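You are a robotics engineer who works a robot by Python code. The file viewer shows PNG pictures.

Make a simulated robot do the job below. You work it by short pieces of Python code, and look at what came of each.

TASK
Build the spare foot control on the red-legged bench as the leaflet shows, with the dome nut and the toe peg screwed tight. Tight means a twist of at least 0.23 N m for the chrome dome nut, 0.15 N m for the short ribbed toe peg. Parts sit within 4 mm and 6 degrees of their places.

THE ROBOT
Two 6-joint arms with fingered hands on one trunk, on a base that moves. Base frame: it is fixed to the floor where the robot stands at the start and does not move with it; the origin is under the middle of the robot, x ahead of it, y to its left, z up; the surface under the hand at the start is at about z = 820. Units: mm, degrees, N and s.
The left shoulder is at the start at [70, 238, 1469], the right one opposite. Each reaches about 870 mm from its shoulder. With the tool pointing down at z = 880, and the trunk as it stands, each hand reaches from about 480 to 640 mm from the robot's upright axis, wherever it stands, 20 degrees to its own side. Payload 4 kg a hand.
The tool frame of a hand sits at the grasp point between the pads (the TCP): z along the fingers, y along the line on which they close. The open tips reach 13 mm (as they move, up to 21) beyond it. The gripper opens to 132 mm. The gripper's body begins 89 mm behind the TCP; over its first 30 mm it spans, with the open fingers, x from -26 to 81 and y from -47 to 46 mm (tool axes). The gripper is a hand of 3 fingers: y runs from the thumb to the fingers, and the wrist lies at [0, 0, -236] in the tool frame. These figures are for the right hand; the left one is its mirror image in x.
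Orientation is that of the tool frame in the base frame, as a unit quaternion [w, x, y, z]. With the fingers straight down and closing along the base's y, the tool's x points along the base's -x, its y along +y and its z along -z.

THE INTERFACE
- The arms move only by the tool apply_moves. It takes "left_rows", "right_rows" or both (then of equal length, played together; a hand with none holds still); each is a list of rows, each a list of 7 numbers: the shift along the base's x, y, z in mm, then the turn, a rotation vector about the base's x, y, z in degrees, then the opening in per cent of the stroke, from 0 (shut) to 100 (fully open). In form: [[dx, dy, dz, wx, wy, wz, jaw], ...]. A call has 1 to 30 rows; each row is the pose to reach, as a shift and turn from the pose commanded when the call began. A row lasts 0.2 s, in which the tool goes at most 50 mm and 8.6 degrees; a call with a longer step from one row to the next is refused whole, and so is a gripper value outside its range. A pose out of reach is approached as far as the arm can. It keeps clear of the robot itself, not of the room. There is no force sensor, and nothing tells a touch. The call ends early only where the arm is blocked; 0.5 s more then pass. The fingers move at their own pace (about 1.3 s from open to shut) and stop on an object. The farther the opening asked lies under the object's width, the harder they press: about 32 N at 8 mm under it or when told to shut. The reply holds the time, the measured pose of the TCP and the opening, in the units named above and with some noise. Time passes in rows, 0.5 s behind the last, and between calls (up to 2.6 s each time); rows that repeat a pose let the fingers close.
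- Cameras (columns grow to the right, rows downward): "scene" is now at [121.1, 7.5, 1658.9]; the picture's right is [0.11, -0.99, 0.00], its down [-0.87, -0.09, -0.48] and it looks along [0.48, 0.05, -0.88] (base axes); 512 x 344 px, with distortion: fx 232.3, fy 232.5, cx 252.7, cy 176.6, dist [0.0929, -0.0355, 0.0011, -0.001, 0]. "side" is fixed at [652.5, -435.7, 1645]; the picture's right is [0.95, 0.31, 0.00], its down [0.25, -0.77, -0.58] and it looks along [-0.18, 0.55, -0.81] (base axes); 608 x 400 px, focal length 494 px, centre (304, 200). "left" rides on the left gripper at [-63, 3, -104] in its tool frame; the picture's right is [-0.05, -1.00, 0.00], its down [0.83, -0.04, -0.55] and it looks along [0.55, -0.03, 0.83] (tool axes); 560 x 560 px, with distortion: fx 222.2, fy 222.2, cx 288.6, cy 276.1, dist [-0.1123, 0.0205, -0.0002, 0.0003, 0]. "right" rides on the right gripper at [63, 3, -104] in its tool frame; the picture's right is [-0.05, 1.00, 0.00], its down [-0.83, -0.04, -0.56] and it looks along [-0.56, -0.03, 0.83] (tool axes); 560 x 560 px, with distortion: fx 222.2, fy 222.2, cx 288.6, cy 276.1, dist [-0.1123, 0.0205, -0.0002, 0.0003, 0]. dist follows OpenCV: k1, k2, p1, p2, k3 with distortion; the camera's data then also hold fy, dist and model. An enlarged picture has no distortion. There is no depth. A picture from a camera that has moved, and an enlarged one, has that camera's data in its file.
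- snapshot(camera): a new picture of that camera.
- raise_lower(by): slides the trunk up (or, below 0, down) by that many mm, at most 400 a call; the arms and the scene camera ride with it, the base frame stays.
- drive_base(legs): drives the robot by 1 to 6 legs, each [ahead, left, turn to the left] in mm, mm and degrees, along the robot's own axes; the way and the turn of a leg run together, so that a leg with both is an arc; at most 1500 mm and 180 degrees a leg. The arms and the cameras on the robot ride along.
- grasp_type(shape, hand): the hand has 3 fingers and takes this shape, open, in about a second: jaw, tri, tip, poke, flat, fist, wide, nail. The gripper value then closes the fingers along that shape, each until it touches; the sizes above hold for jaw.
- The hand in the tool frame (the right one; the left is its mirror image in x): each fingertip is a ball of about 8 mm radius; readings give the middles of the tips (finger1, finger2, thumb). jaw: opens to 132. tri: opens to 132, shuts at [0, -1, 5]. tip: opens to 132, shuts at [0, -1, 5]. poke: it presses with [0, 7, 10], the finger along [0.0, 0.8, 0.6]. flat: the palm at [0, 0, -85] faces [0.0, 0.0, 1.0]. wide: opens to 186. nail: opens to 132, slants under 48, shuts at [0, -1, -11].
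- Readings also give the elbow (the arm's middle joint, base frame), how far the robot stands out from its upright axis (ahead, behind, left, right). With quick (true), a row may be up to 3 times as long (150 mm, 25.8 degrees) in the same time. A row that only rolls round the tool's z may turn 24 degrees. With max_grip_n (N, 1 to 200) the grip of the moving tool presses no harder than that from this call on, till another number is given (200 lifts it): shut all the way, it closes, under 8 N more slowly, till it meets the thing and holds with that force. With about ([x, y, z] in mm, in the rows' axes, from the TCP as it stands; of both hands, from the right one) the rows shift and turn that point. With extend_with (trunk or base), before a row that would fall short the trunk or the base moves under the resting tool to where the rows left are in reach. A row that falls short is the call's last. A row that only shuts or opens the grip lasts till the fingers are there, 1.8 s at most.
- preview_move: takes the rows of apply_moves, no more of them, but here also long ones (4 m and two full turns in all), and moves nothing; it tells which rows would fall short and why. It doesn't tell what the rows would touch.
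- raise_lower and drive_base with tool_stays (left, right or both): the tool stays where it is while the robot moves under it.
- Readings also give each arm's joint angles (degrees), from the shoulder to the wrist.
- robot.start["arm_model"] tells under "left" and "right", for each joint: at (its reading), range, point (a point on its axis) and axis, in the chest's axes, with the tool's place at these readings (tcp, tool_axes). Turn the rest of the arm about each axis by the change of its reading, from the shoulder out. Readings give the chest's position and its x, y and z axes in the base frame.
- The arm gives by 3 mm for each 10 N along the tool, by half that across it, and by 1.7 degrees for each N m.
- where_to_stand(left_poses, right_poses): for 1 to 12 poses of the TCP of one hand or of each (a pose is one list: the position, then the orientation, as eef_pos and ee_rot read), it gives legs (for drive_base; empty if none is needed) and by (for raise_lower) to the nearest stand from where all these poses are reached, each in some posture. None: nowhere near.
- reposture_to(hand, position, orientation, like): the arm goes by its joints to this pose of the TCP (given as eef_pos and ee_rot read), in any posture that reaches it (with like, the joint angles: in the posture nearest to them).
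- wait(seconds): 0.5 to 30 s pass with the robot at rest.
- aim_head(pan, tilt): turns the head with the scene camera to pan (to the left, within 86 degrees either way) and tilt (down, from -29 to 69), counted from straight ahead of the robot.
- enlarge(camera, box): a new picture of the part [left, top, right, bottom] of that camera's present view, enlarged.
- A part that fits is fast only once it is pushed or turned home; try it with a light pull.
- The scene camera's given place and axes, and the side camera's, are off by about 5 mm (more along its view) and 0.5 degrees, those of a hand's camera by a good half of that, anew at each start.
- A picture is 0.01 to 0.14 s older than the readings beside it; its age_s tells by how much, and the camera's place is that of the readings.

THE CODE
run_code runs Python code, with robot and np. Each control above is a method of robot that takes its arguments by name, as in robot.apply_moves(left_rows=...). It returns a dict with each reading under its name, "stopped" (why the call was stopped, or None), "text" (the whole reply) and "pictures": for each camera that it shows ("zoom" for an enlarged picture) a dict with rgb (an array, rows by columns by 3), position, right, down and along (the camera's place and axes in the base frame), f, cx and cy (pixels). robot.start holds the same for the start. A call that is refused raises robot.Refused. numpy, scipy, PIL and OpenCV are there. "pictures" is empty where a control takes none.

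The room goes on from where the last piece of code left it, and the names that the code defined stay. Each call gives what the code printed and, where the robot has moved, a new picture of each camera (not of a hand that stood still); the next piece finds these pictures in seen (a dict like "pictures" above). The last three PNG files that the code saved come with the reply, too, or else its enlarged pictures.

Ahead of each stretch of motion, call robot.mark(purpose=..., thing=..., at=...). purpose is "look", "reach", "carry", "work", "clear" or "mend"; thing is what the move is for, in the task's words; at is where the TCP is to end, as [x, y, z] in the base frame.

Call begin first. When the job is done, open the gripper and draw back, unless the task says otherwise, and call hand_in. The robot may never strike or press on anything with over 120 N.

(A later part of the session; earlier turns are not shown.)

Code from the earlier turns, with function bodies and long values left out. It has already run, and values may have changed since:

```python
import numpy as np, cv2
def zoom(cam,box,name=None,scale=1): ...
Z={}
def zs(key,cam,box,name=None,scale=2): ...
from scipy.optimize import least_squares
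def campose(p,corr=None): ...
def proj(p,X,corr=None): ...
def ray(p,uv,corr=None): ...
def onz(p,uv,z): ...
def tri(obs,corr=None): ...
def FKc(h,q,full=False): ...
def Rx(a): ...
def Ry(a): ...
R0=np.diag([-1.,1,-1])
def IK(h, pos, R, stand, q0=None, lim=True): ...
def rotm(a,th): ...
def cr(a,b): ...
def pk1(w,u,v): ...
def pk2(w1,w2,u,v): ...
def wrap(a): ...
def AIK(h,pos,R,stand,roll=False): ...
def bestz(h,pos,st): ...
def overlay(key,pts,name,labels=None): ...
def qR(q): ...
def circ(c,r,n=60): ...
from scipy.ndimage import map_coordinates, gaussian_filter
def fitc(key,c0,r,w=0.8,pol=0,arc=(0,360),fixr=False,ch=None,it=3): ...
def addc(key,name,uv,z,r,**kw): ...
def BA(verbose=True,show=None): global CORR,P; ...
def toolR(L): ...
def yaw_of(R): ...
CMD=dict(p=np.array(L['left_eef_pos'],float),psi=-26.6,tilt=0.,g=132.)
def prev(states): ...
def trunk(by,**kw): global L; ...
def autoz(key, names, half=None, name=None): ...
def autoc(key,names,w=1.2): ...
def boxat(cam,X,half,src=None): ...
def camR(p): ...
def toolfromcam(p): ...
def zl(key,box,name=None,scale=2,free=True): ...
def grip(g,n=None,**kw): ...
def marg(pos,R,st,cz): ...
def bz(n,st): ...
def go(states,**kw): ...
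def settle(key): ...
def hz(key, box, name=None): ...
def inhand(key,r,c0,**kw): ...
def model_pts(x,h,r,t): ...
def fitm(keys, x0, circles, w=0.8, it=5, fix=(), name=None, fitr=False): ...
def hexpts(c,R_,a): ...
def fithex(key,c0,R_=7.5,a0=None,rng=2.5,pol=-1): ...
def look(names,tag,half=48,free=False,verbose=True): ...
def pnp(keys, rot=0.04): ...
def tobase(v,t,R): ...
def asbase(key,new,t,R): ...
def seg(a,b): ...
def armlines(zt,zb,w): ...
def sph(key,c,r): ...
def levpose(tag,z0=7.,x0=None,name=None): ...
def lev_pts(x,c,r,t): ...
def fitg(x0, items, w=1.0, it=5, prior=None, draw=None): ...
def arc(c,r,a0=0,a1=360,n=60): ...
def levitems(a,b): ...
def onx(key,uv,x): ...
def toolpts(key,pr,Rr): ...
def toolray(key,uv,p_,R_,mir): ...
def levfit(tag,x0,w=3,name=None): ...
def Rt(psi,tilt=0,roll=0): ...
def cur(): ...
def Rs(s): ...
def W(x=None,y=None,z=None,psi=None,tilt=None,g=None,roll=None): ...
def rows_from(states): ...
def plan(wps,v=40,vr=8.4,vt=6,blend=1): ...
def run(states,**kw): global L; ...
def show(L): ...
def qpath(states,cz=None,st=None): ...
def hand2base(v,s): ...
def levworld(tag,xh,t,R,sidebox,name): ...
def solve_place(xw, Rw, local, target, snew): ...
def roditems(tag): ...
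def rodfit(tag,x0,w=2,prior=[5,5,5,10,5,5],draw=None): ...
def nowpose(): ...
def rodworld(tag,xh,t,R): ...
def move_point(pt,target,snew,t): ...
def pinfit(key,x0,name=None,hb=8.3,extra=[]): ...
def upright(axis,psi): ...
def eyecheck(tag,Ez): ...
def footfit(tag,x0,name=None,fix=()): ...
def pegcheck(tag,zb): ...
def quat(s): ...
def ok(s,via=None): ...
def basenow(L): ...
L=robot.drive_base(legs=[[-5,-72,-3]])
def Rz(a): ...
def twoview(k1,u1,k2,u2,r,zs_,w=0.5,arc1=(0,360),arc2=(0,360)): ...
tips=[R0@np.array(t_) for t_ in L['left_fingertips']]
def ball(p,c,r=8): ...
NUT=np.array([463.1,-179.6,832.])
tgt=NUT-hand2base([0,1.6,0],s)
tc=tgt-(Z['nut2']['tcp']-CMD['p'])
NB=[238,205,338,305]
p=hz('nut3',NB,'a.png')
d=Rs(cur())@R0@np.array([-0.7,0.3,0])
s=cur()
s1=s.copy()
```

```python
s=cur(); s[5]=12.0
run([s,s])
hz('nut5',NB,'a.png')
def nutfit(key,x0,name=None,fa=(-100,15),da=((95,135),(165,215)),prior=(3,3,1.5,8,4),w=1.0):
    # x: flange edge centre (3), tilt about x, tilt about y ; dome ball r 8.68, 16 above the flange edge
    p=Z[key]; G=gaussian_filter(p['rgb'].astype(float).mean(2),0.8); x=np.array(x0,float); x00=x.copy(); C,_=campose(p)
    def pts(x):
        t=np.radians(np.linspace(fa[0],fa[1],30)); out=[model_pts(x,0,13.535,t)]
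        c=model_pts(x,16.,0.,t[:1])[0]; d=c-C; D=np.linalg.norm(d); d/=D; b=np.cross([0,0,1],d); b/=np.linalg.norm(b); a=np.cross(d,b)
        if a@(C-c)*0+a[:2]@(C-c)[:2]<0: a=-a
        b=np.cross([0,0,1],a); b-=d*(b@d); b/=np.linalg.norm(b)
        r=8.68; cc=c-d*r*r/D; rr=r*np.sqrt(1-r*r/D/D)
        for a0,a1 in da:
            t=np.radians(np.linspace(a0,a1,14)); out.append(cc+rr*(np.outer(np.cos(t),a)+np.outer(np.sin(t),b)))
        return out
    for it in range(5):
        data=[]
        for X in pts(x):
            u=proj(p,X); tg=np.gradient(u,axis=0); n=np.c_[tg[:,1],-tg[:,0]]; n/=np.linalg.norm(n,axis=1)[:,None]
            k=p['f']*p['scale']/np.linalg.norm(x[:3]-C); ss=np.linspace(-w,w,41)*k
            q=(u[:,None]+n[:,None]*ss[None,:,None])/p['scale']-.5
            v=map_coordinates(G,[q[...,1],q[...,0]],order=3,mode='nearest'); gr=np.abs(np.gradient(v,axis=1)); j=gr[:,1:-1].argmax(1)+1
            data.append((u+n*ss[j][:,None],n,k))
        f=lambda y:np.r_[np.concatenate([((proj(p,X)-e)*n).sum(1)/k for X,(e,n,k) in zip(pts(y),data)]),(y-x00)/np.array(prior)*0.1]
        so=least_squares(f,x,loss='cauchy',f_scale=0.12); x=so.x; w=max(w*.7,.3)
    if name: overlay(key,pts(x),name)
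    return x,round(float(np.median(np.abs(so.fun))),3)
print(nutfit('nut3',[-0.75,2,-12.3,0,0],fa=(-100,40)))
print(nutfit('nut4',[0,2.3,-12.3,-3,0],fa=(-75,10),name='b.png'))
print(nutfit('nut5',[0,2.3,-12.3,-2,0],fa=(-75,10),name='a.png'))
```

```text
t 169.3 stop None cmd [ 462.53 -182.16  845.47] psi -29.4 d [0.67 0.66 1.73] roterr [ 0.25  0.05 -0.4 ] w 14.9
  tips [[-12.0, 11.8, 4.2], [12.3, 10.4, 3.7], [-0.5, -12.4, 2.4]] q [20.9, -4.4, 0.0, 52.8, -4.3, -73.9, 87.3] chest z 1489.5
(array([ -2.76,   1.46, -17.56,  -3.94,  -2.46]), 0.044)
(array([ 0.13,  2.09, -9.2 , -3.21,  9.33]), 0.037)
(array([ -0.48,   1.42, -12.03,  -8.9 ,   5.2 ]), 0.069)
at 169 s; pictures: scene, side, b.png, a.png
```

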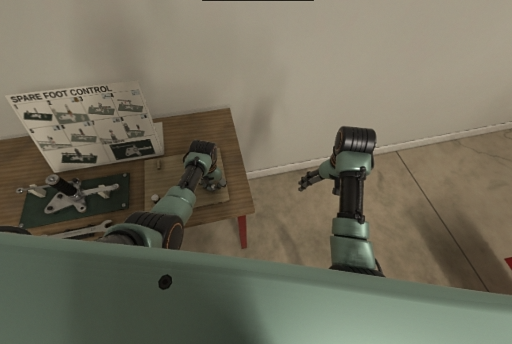

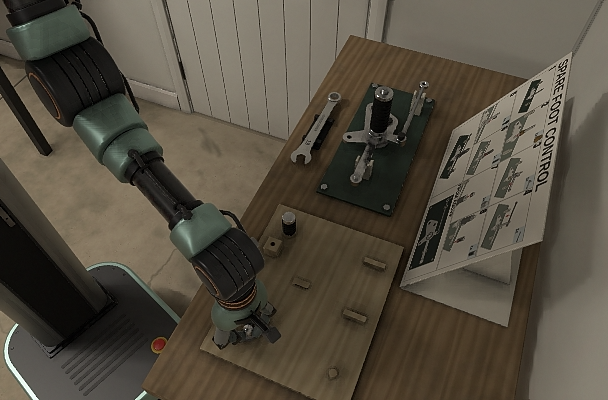

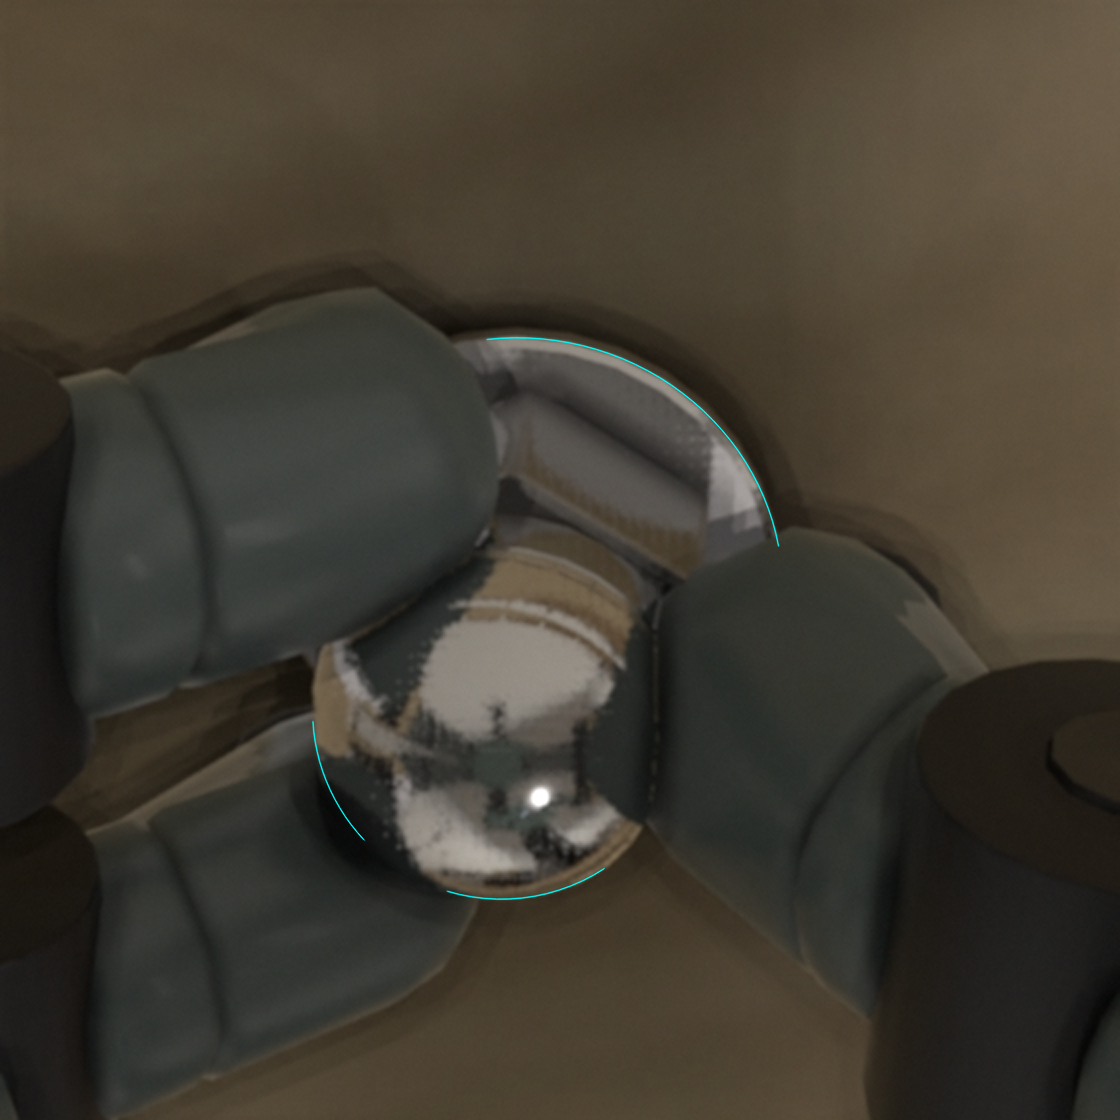

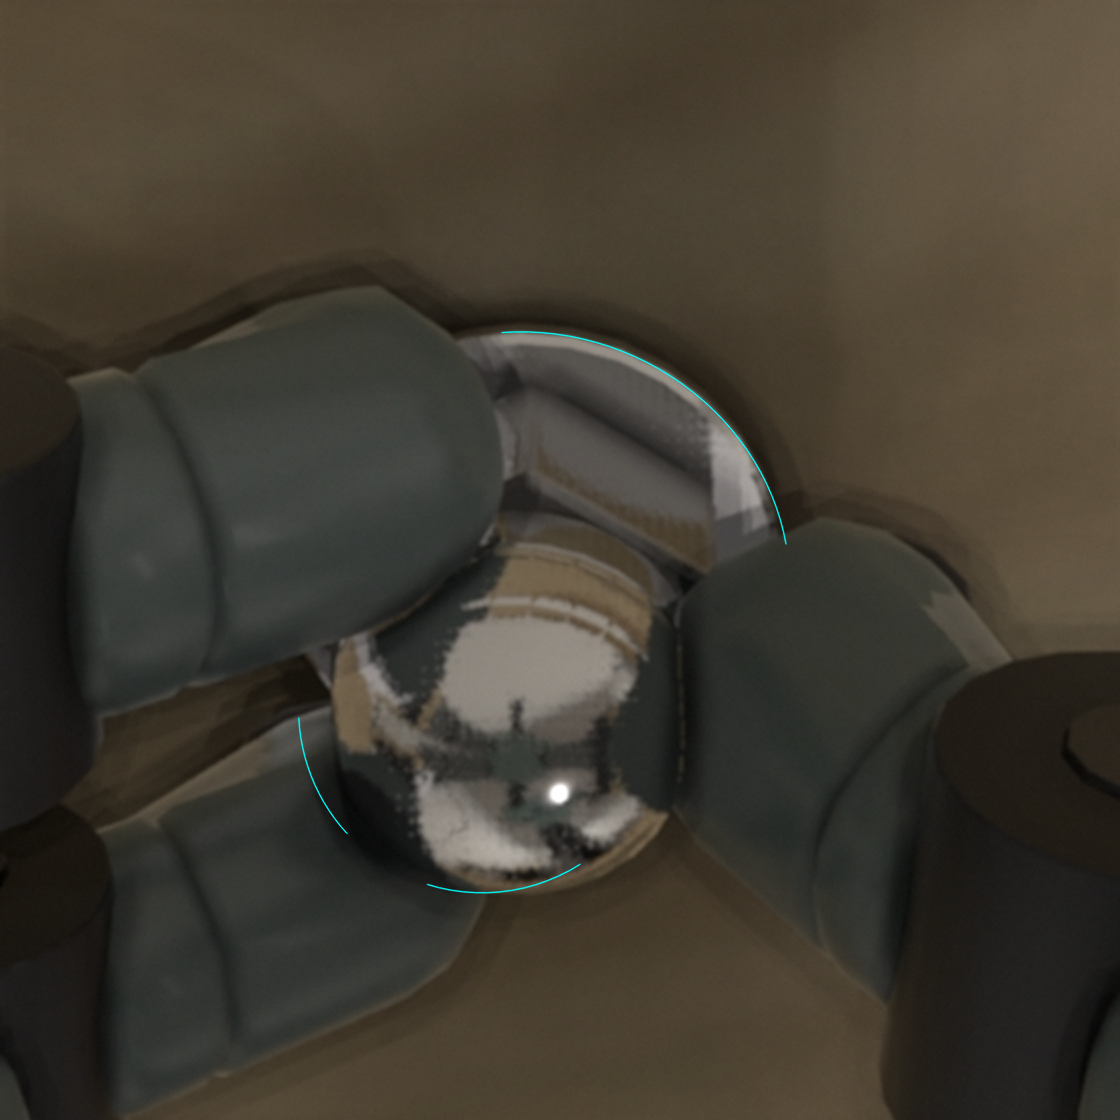

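```python
robot.mark(purpose='carry',thing='chrome dome nut',at=[570,300,1012])
z0=CMD['p'][2]
go(plan([W(z=z0+4),W(z=z0+24)],v=[3,8],blend=0.5))
hz('nut6',NB,'a.png')
def track(k1,k2,boxes,sr=40):
    A=cv2.resize(Z[k1]['rgb'],None,fx=2,fy=2,interpolation=cv2.INTER_CUBIC).astype(np.float32).mean(2); B=cv2.resize(Z[k2]['rgb'],None,fx=2,fy=2,interpolation=cv2.INTER_CUBIC).astype(np.float32).mean(2)
    out=[]
    for (u0,v0,u1,v1) in boxes:
        r=cv2.matchTemplate(B[v0-sr:v1+sr,u0-sr:u1+sr],A[v0:v1,u0:u1],cv2.TM_CCOEFF_NORMED); _,m,_,l=cv2.minMaxLoc(r); out.append((l[0]-sr,l[1]-sr,round(m,2)))
    return out
NT=[(540,335,770,520),(440,640,630,890)]
print(track('nut5','nut6',NT))
zs('nutS2','side',boxat('side',CMD['p']-[0,0,3],25),'b.png')
```

```text
t 170.8 stop None cmd [ 462.53 -182.16  869.47] psi -29.4 d [0.97 0.16 0.23] roterr [ 0.17  0.19 -0.4 ] w 13.6
  tips [[-12.0, 11.8, 4.2], [11.8, 11.8, 4.2], [0.2, -13.9, 2.5]] q [19.2, -4.6, 0.0, 59.9, -4.4, -79.2, 86.9] chest z 1489.5
[(6, -6, 0.82), (7, -10, 0.98)]
at 171 s; pictures: scene, left, side, a.png, b.png
```

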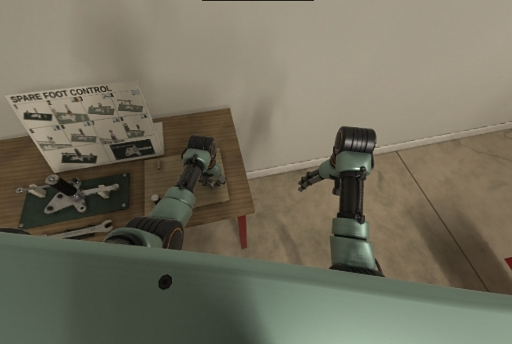

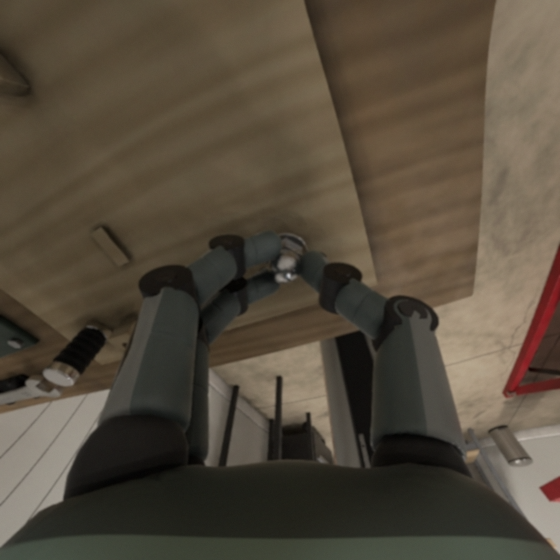

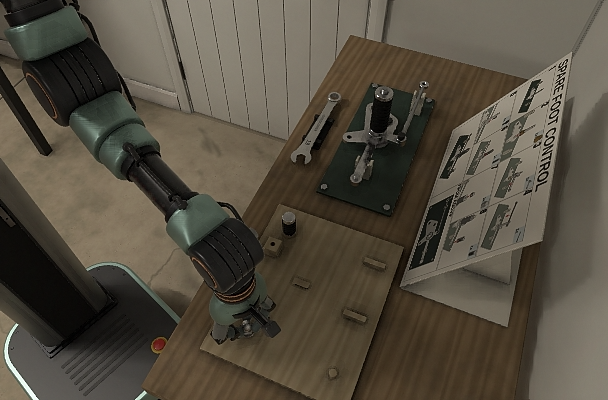

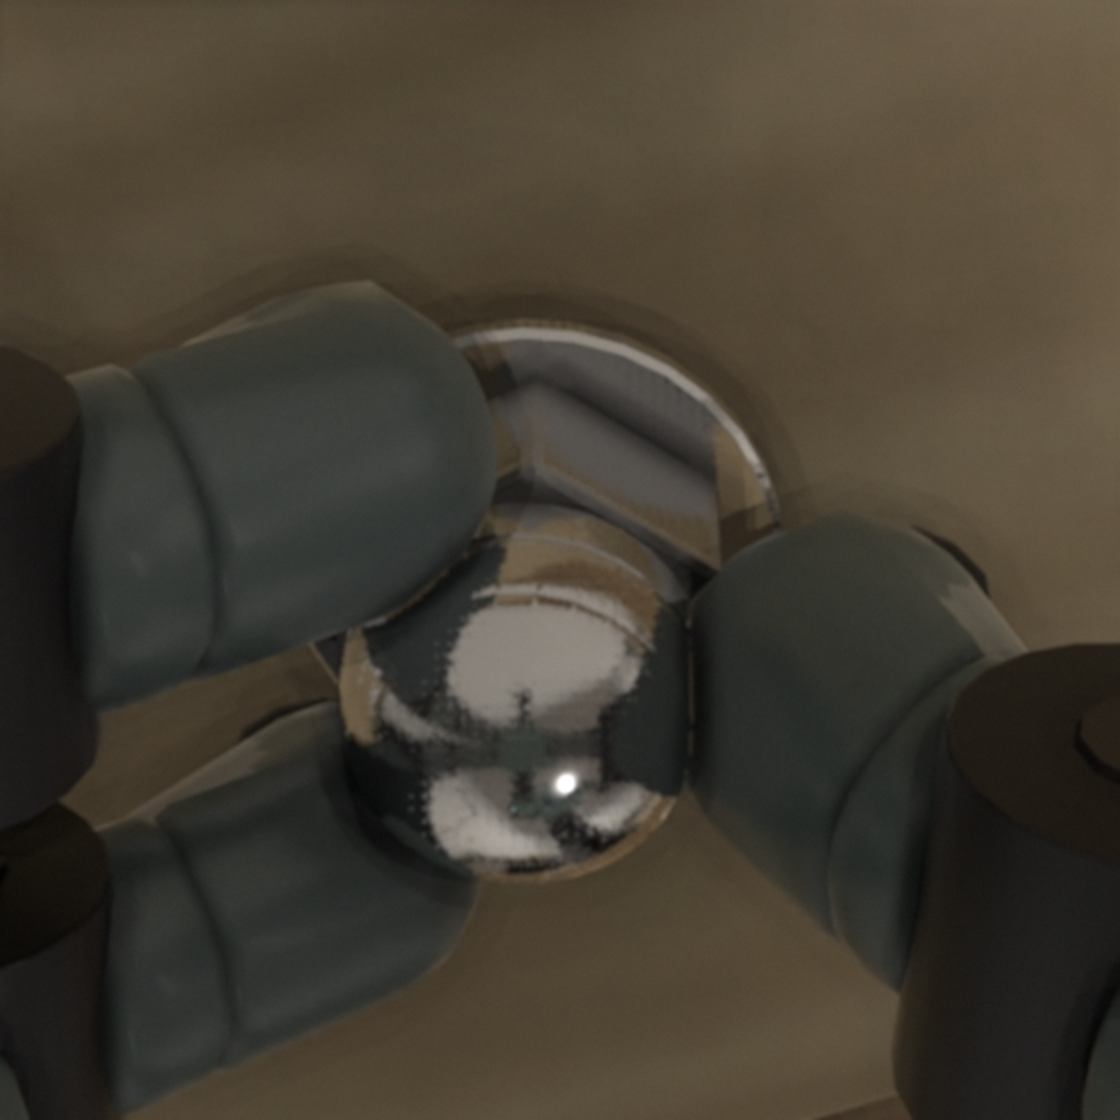

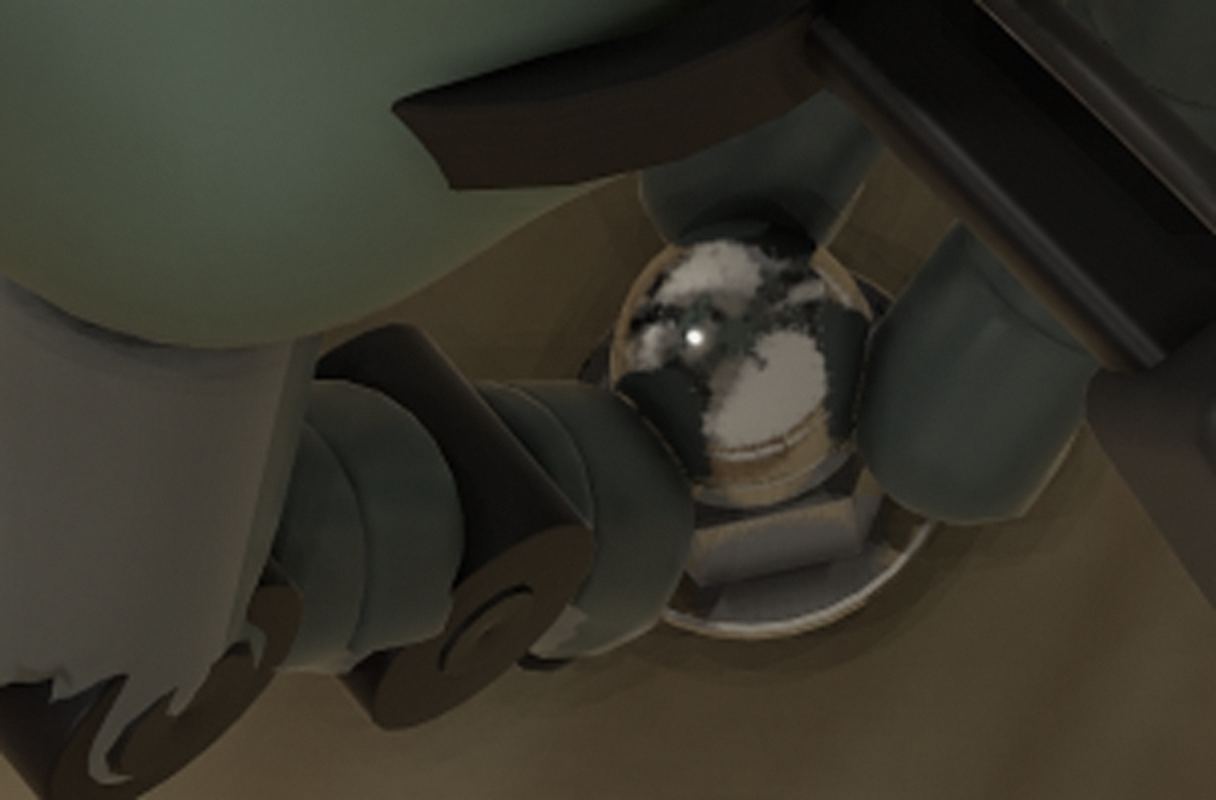

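```python
NB0=np.array([0.0,1.45,-14.9]); NAX=np.array([0,0.025,1.0])
print(np.round(qpath([[570,300,1012,ps,0,12,0] for ps in (40,50,-250)]),0))
ps0=45.; tl,rl=upright(NAX,ps0); print(tl,rl)
s=np.array([0,0,0,ps0,tl,12,rl]); t=np.array([570.0,300.1,1008.5])-hand2base(NB0,s)-[0,1.3,0.8]; print(t)
st=plan([W(470,-150,900,-26),W(535,120,1010,20),W(565,270,1036,43,tl,None,rl),W(t[0],t[1]-4,t[2]+7,ps0),W(*t)],v=[30,45,40,18,4],blend=2)
q=qpath(st); print(np.round(np.c_[st[:,:4],q],0))
```

```text
[[  19.   53.    0.   47.   50.  -81.  121.   22.]
 [  19.   53.    0.   47.   50.  -81.  131.   22.]
 [  19.   53.    0.   47.   50.  -81. -169.    3.]]
-1.183359519263081e-16 1.4321043621098934
[ 571.29  297.51 1022.56]
[[ 464. -177.  875.  -29.   19.   -4.    0.   60.   -4.  -80.   88.   19.]
 [ 468. -161.  888.  -27.   17.   -2.    0.   65.   -2.  -83.   88.   21.]
 [ 474. -131.  906.  -23.   15.    1.    0.   71.    1.  -87.   91.   24.]
 [ 483.  -94.  923.  -16.   14.    7.    0.   76.    6.  -90.   96.   25.]
 [ 493.  -55.  939.  -10.   12.   13.    0.   80.   12.  -92.  102.   23.]
 [ 502.  -15.  955.   -3.   11.   19.    0.   82.   19.  -94.  109.   21.]
 [ 512.   24.  971.    4.   10.   26.    0.   83.   25.  -94.  115.   21.]
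 [ 521.   63.  987.   10.   10.   32.    0.   83.   32.  -94.  121.   21.]
 [ 531.  103. 1002.   17.    9.   39.    0.   82.   38.  -93.  126.   22.]
 [ 539.  141. 1013.   23.    9.   44.    0.   79.   43.  -91.  130.   24.]
 [ 547.  179. 1020.   29.    9.   48.    0.   75.   47.  -89.  132.   26.]
 [ 554.  216. 1027.   35.   10.   51.    0.   70.   50.  -88.  133.   27.]
 [ 561.  251. 1032.   40.   12.   53.    0.   63.   51.  -87.  133.   28.]
 [ 567.  277. 1033.   43.   15.   54.    0.   56.   50.  -86.  131.   29.]
 [ 570.  290. 1029.   45.   18.   54.    0.   52.   49.  -85.  129.   27.]
 [ 571.  296. 1026.   45.   19.   53.    0.   50.   48.  -84.  128.   25.]
 [ 571.  297. 1023.   45.   19.   53.    0.   49.   48.  -84.  128.   24.]
 [ 571.  298. 1023.   45.   19.   53.    0.   49.   48.  -84.  127.   24.]]
at 171 s; pictures: none, as the robot has not moved
```

```python
ps0=70.
s=np.array([0,0,0,ps0,tl,12,rl]); t=np.array([570.0,300.1,1008.5])-hand2base(NB0,s)-[0,1.3,0.8]; print(t)
st=plan([W(470,-150,900,-22),W(535,120,1010,33),W(565,270,1036,64,tl,None,rl),W(t[0],t[1]-4,t[2]+7,ps0),W(*t)],v=[30,45,40,18,4],blend=2)
go(st)
hz('nut7',NB,'a.png'); print(track('nut6','nut7',NT))
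zs('nutS3','side',boxat('side',[570,300,1005],22),'b.png'); zs('nutC3','scene',boxat('scene',[570,300,1005],16),'c.png')
```

```text
[ 571.71  298.18 1022.56]
t 175.4 stop None cmd [ 571.71  298.18 1022.56] psi 70.0 d [-0.21  1.12 -0.26] roterr [-0.08  0.06 -0.11] w 10.1
  tips [[-12.4, 13.1, 5.2], [11.7, 14.0, 5.9], [0.1, -14.5, 4.5]] q [18.8, 53.4, 0.0, 49.7, 49.3, -84.3, 152.8] chest z 1489.2
[(8, -26, 0.84), (11, -33, 0.61)]
at 175 s; pictures: scene, left, side, a.png, b.png, c.png
```

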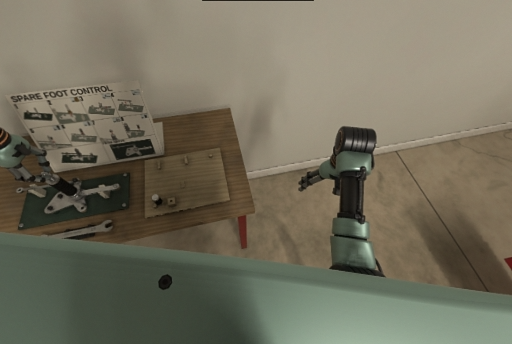

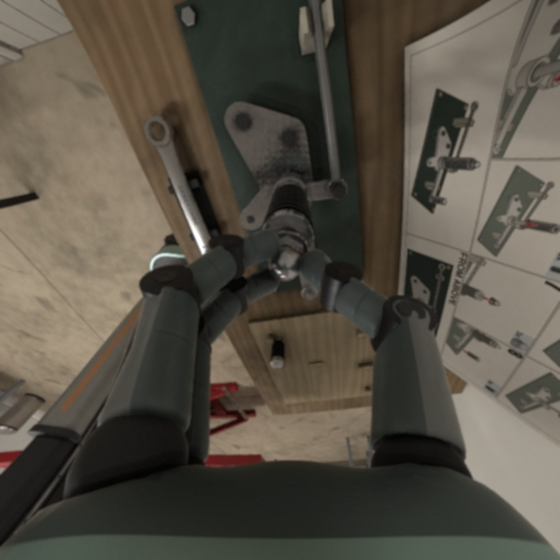

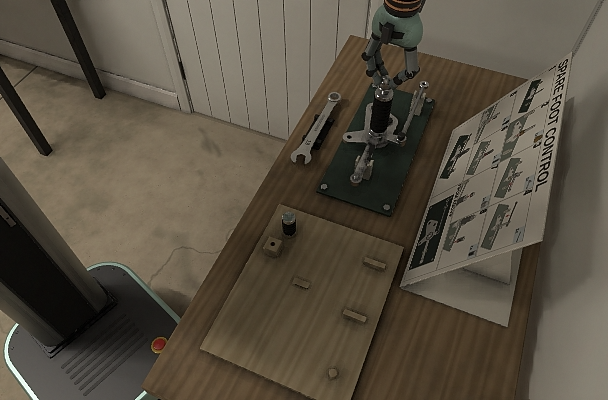

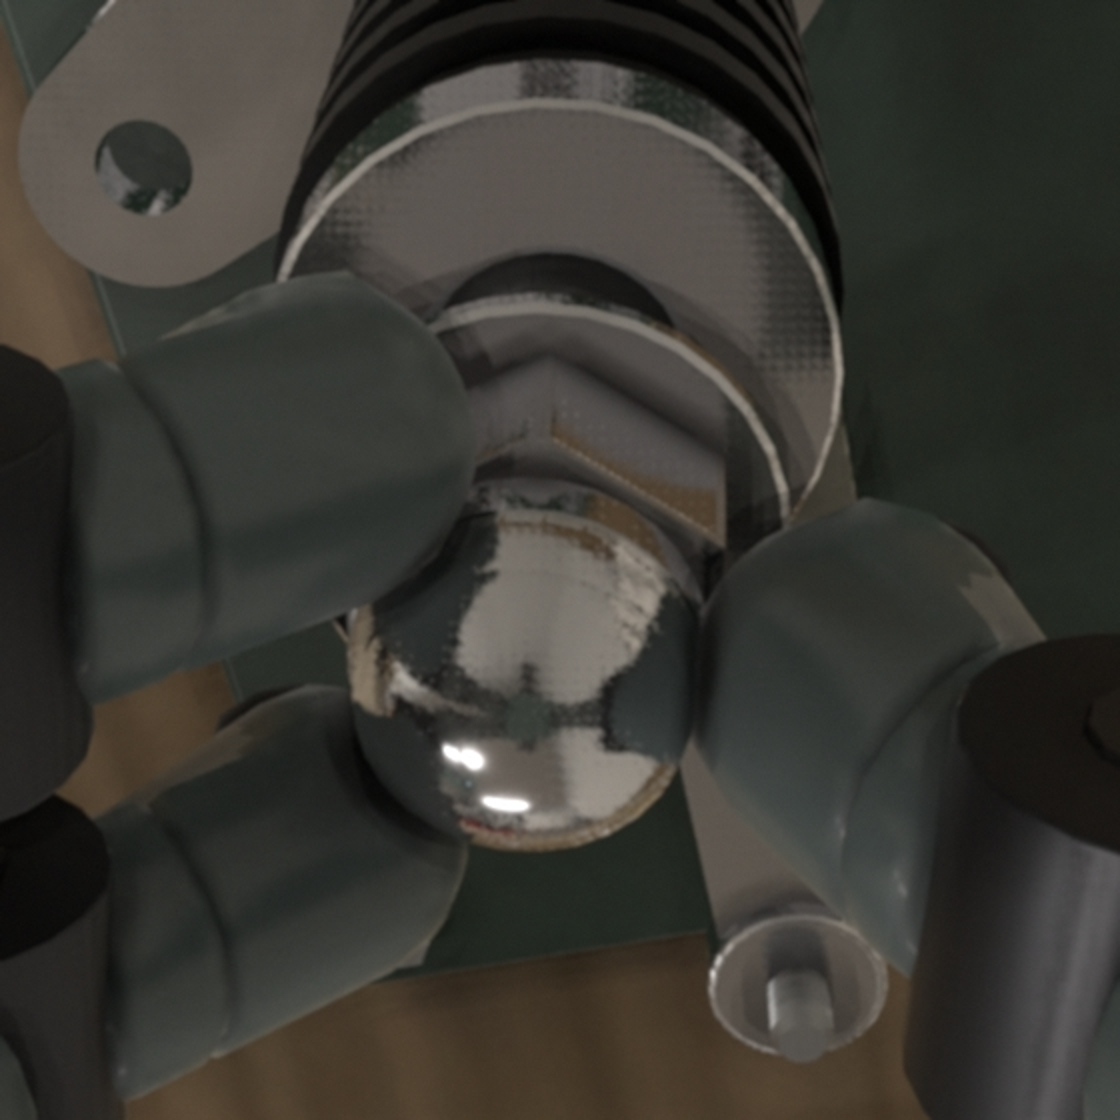

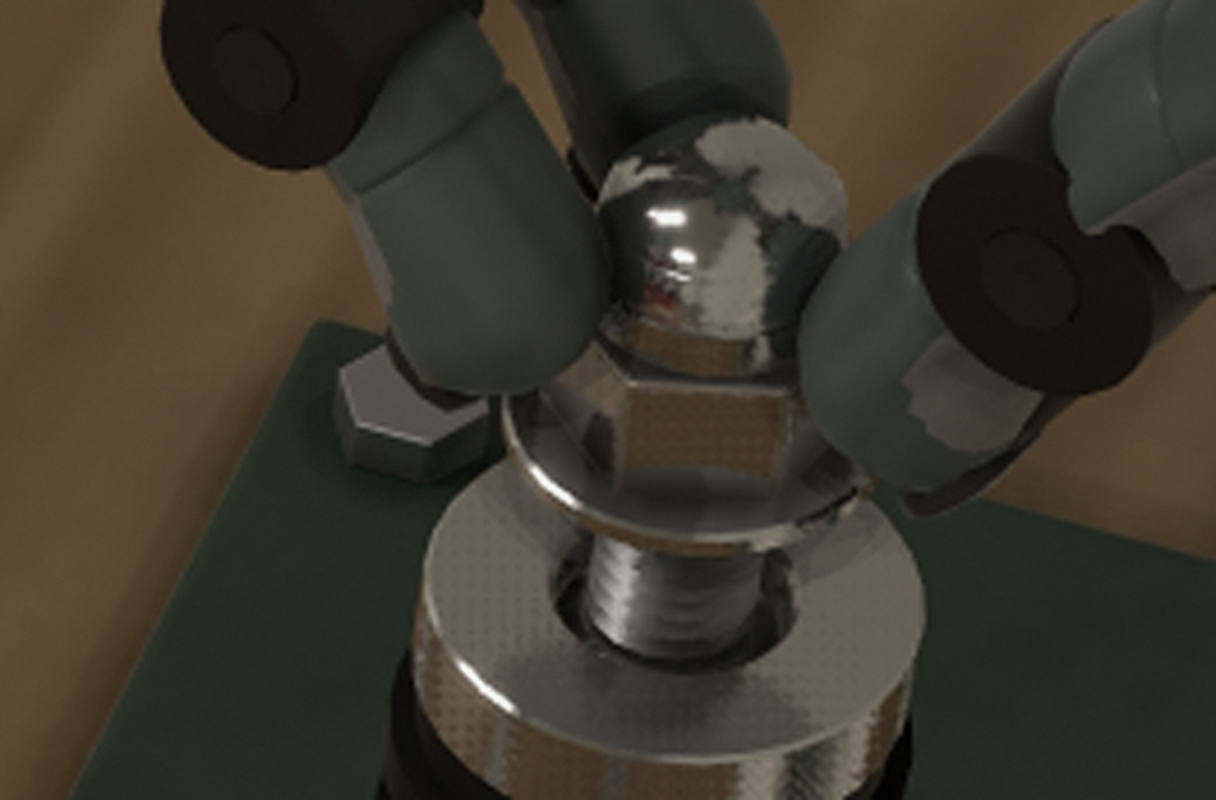

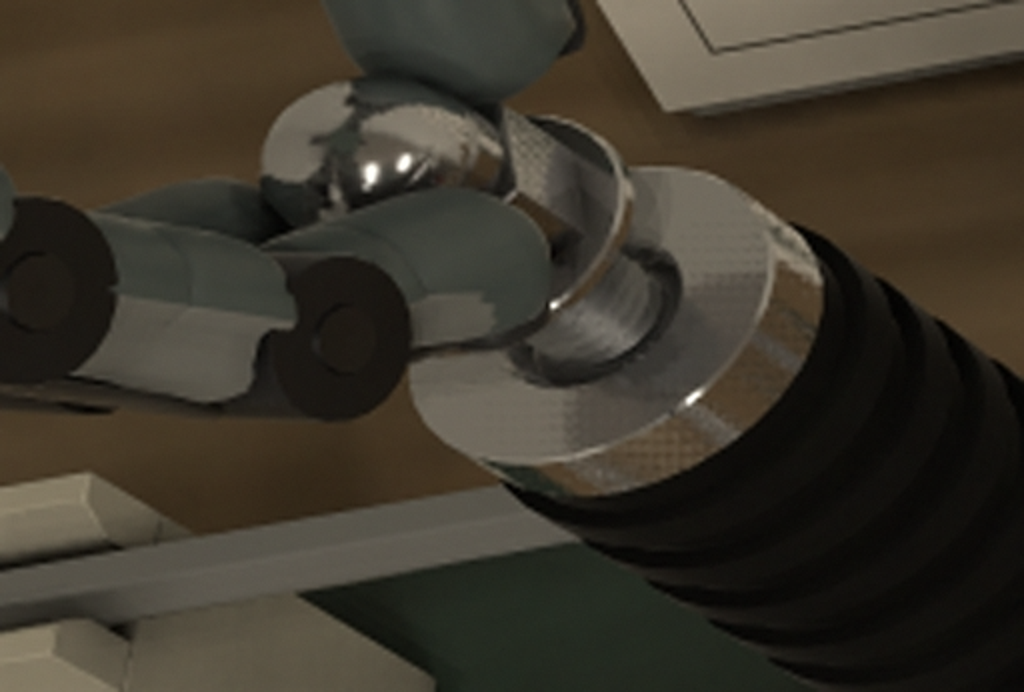

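```python
R=nowpose(); t=CMD['p'].copy(); asbase('nut7','nut7B',t,R)
ZP=988.6
def relfit(key,upeg,apeg,ufl,afl,zs_,name=None,w=0.6):
    p=Z[key]
    c0,r0,e0=fitc(key,onz(p,upeg,ZP) if len(upeg)==2 else upeg,16.9,w=w,arc=apeg,fixr=True,it=4)
    res=[]
    for zz in zs_:
        c,r,e=fitc(key,onz(p,ufl,zz),13.45,w=w,arc=afl,fixr=True,it=4); res.append(c-c0+[0,0,ZP])
    print(key,c0,round(e0,2),res,round(e,2))
    if name: overlay(key,[circ(c0,16.9),circ(c,13.45)],name)
    return c0,np.array(res)
def meet(lines):
    z=np.linspace(lines[0][0,2]-6,lines[0][1,2]+6,200); X=np.array([l[0,:2]+np.outer((z-l[0,2])/(l[1,2]-l[0,2]),l[1,:2]-l[0,:2]) for l in lines])
    e=((X-X.mean(0))**2).sum((0,2)); i=e.argmin(); print('z',round(z[i],2),X[:,i]); return X[:,i].mean(0),z[i]
cH,lH=relfit('nut7B',(556,354),(-20,130),(538,520),(-5,85),(1006,1008),'a.png')
cS,lS=relfit('nutS3',(675,597),(-200,10),(685,421),(-180,-40),(1006,1008),'b.png')
cC,lC=relfit('nutC3',(592,315),(-230,-30),(490,222),(-130,-20),(1006,1008),'c.png')
meet([lH,lS,lC])
```

```text
nut7B [571.62 302.1  988.6 ] 0.06 [array([  -1.31,   -3.63, 1006.  ]), array([  -1.16,   -2.76, 1008.  ])] 0.02
nutS3 [569.66 299.84 988.6 ] 0.09 [array([   0.53,   -1.77, 1006.  ]), array([   0.84,   -3.9 , 1008.  ])] 0.13
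nutC3 [571.06 301.95 988.6 ] 0.14 [array([   0.18,   -0.76, 1006.  ]), array([  -1.39,   -2.17, 1008.  ])] 0.09
z 1007.25 [[-1.22 -3.09]
 [ 0.72 -3.1 ]
 [-0.8  -1.64]]
at 175 s; pictures: a.png, b.png, c.png
```

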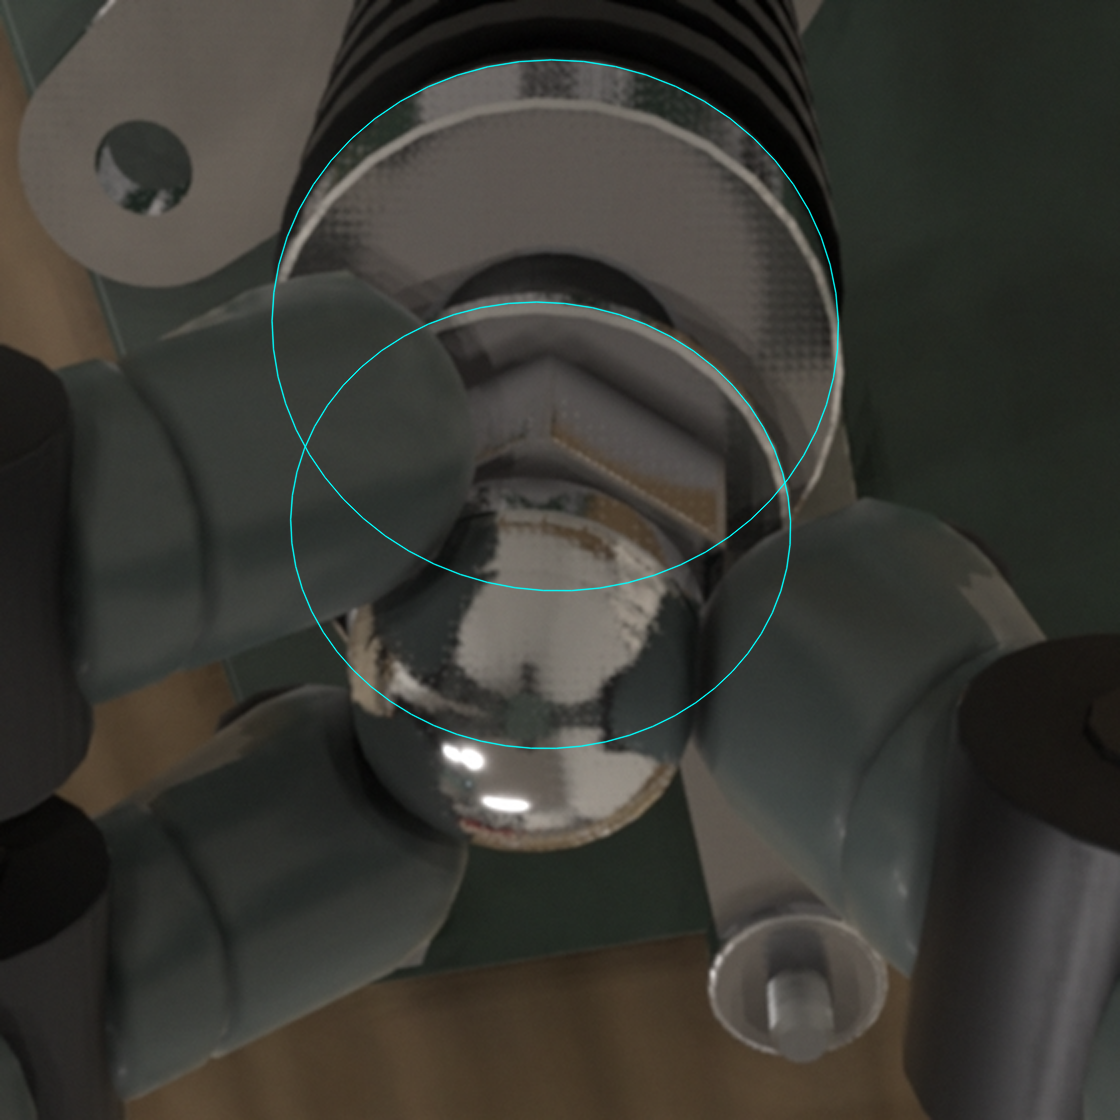

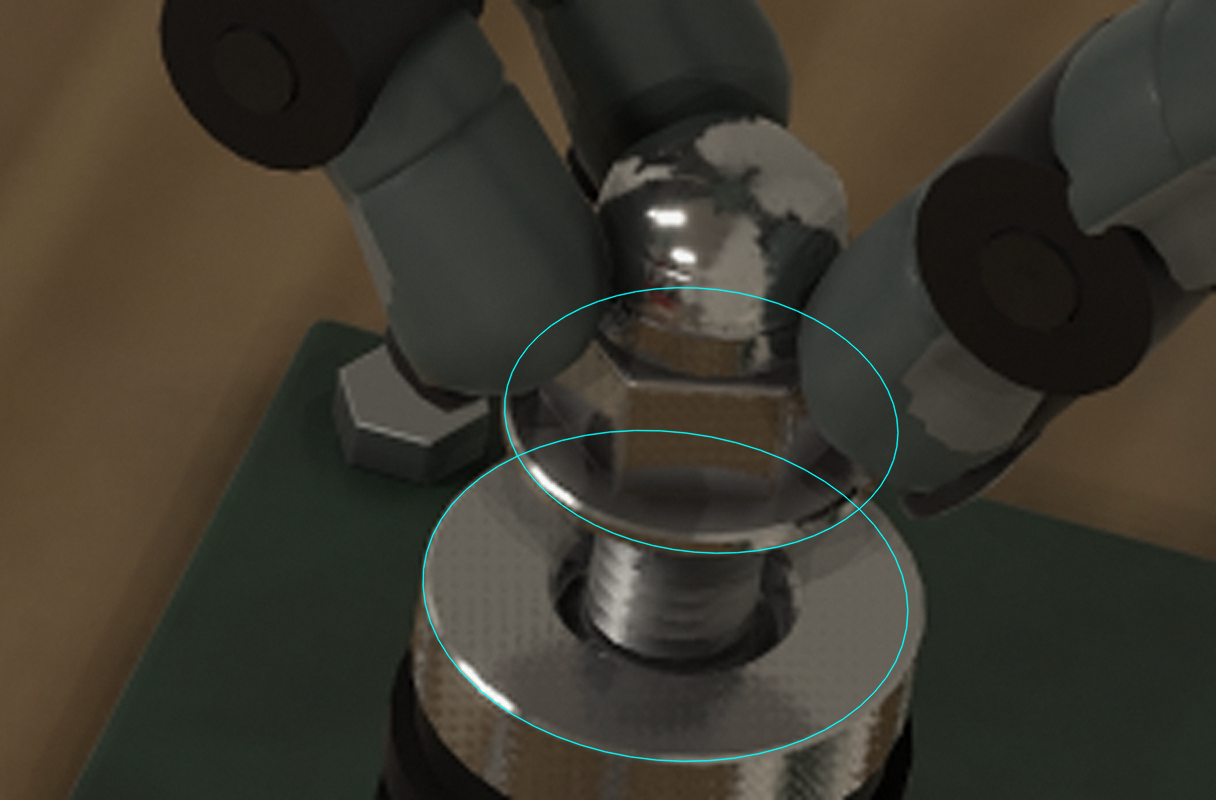

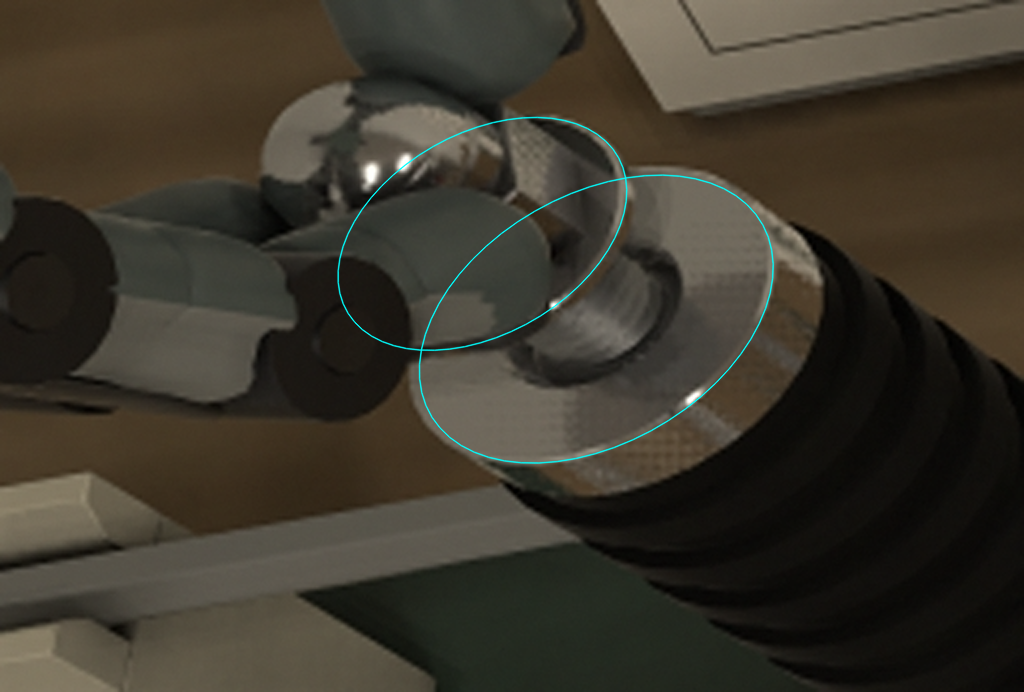

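```python
def ptsfit(key,uv,zz,r=None):
    X=np.array([onz(Z[key],u,zz) for u in uv])
    f=lambda x:np.hypot(X[:,0]-x[0],X[:,1]-x[1])-(r or x[2])
    so=least_squares(f,[*P['post'][:2],15] if abs(X[:,1].mean()-300)<40 else [*X.mean(0)[:2],12]); return np.array([so.x[0],so.x[1],zz]),(r or so.x[2])
def ridge(key,c0,r,arc,w=0.6,fixr=True):
    p=Z[key]; g=p['rgb'].astype(float).mean(2); g=gaussian_filter(g,0.8)-gaussian_filter(g,3.0)
    c=np.array(c0,float); t=np.radians(np.linspace(arc[0],arc[1],70)); d=np.c_[np.cos(t),np.sin(t),0*t]
    for k in range(3):
        s=np.linspace(-w,w,41); u=proj(p,c+d[:,None,:]*(r+s)[None,:,None])/p['scale']-.5
        v=map_coordinates(g,[u[...,1],u[...,0]],order=3,mode='nearest'); j=v.argmax(1); wt=np.sqrt(np.clip(v.max(1)/np.median(v.max(1)),0,1.3))
        E=c+d*(r+s[j])[:,None]
        so=least_squares(lambda x:(np.hypot(E[:,0]-x[0],E[:,1]-x[1])-(r if fixr else x[2]))*wt,[c[0],c[1],r],loss='cauchy',f_scale=.12); c[:2]=so.x[:2]
        if not fixr: r=so.x[2]
        w=max(w*.7,.3)
    return c,r,float(np.median(np.abs(so.fun)))
pegH=[(288,265),(330,197),(420,130),(545,103),(680,130),(780,210),(832,310),(839,380),(820,475),(800,510)]
flH=[(440,327),(490,312),(545,308),(620,320),(690,356),(745,410),(775,465),(786,510)]
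pegS=[(430,600),(445,640),(470,675),(510,710),(600,748),(700,757),(800,738),(880,690),(920,625)]
flS=[(507,415),(515,450),(540,480),(570,502),(640,530),(720,540),(790,528),(850,498)]
pegC=[(415,400),(470,450),(540,462),(620,443),(693,400),(750,335),(772,270),(755,210)]
flC=[(555,120),(600,140),(622,185),(615,240),(590,275),(553,305)]
c,r=ptsfit('nut7B',pegH,ZP); cH,RP,e=ridge('nut7B',c,r,(-40,140),fixr=False); print(cH,RP,e)
c,r=ptsfit('nut7B',flH,1008); print(ridge('nut7B',c,r,(-10,90),fixr=False))
RF=13.25; lines=[]; REF={}
for key,pg,fl,ap,af,nm in(('nut7B',pegH,flH,(-40,140),(-10,90),'a.png'),('nutS3',pegS,flS,(-190,-10),(-180,-40),'b.png'),('nutC3',pegC,flC,(-220,-50),(-140,-20),'c.png')):
    c0,_,e0=ridge(key,ptsfit(key,pg,ZP,RP)[0],RP,ap); REF[key]=c0; res=[]
    for zz in(1006,1008):
        c,_,e=ridge(key,ptsfit(key,fl,zz,RF)[0],RF,af); res.append(c-c0+[0,0,ZP])
    print(key,c0,res,e0,e); lines.append(np.array(res)); overlay(key,[circ(c0,RP),circ(c,RF)],nm)
print(meet(lines))
```

```text
[570.64 299.48 988.6 ] 17.245751354063778 0.019250948251793173
(array([ 570.62,  299.36, 1008.  ]), np.float64(13.046793501208175), 0.03176616000743239)
nut7B [570.64 299.48 988.6 ] [array([  -0.38,   -1.09, 1006.  ]), array([  -0.21,   -0.26, 1008.  ])] 0.019313663903604776 0.03325481617493131
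nutS3 [570.17 300.42 988.6 ] [array([  -0.53,   -1.12, 1006.  ]), array([  -0.27,   -3.39, 1008.  ])] 0.026274699992194395 0.06489670411374966
nutC3 [571.79 302.46 988.6 ] [array([  -0.4 ,   -1.12, 1006.  ]), array([  -2.01,   -2.53, 1008.  ])] 0.053427290563165225 0.0829954468367639
z 1005.98 [[-0.38 -1.1 ]
 [-0.53 -1.1 ]
 [-0.38 -1.1 ]]
(array([-0.43, -1.1 ]), np.float64(1005.9798994974874))
at 175 s; pictures: a.png, b.png, c.png
```

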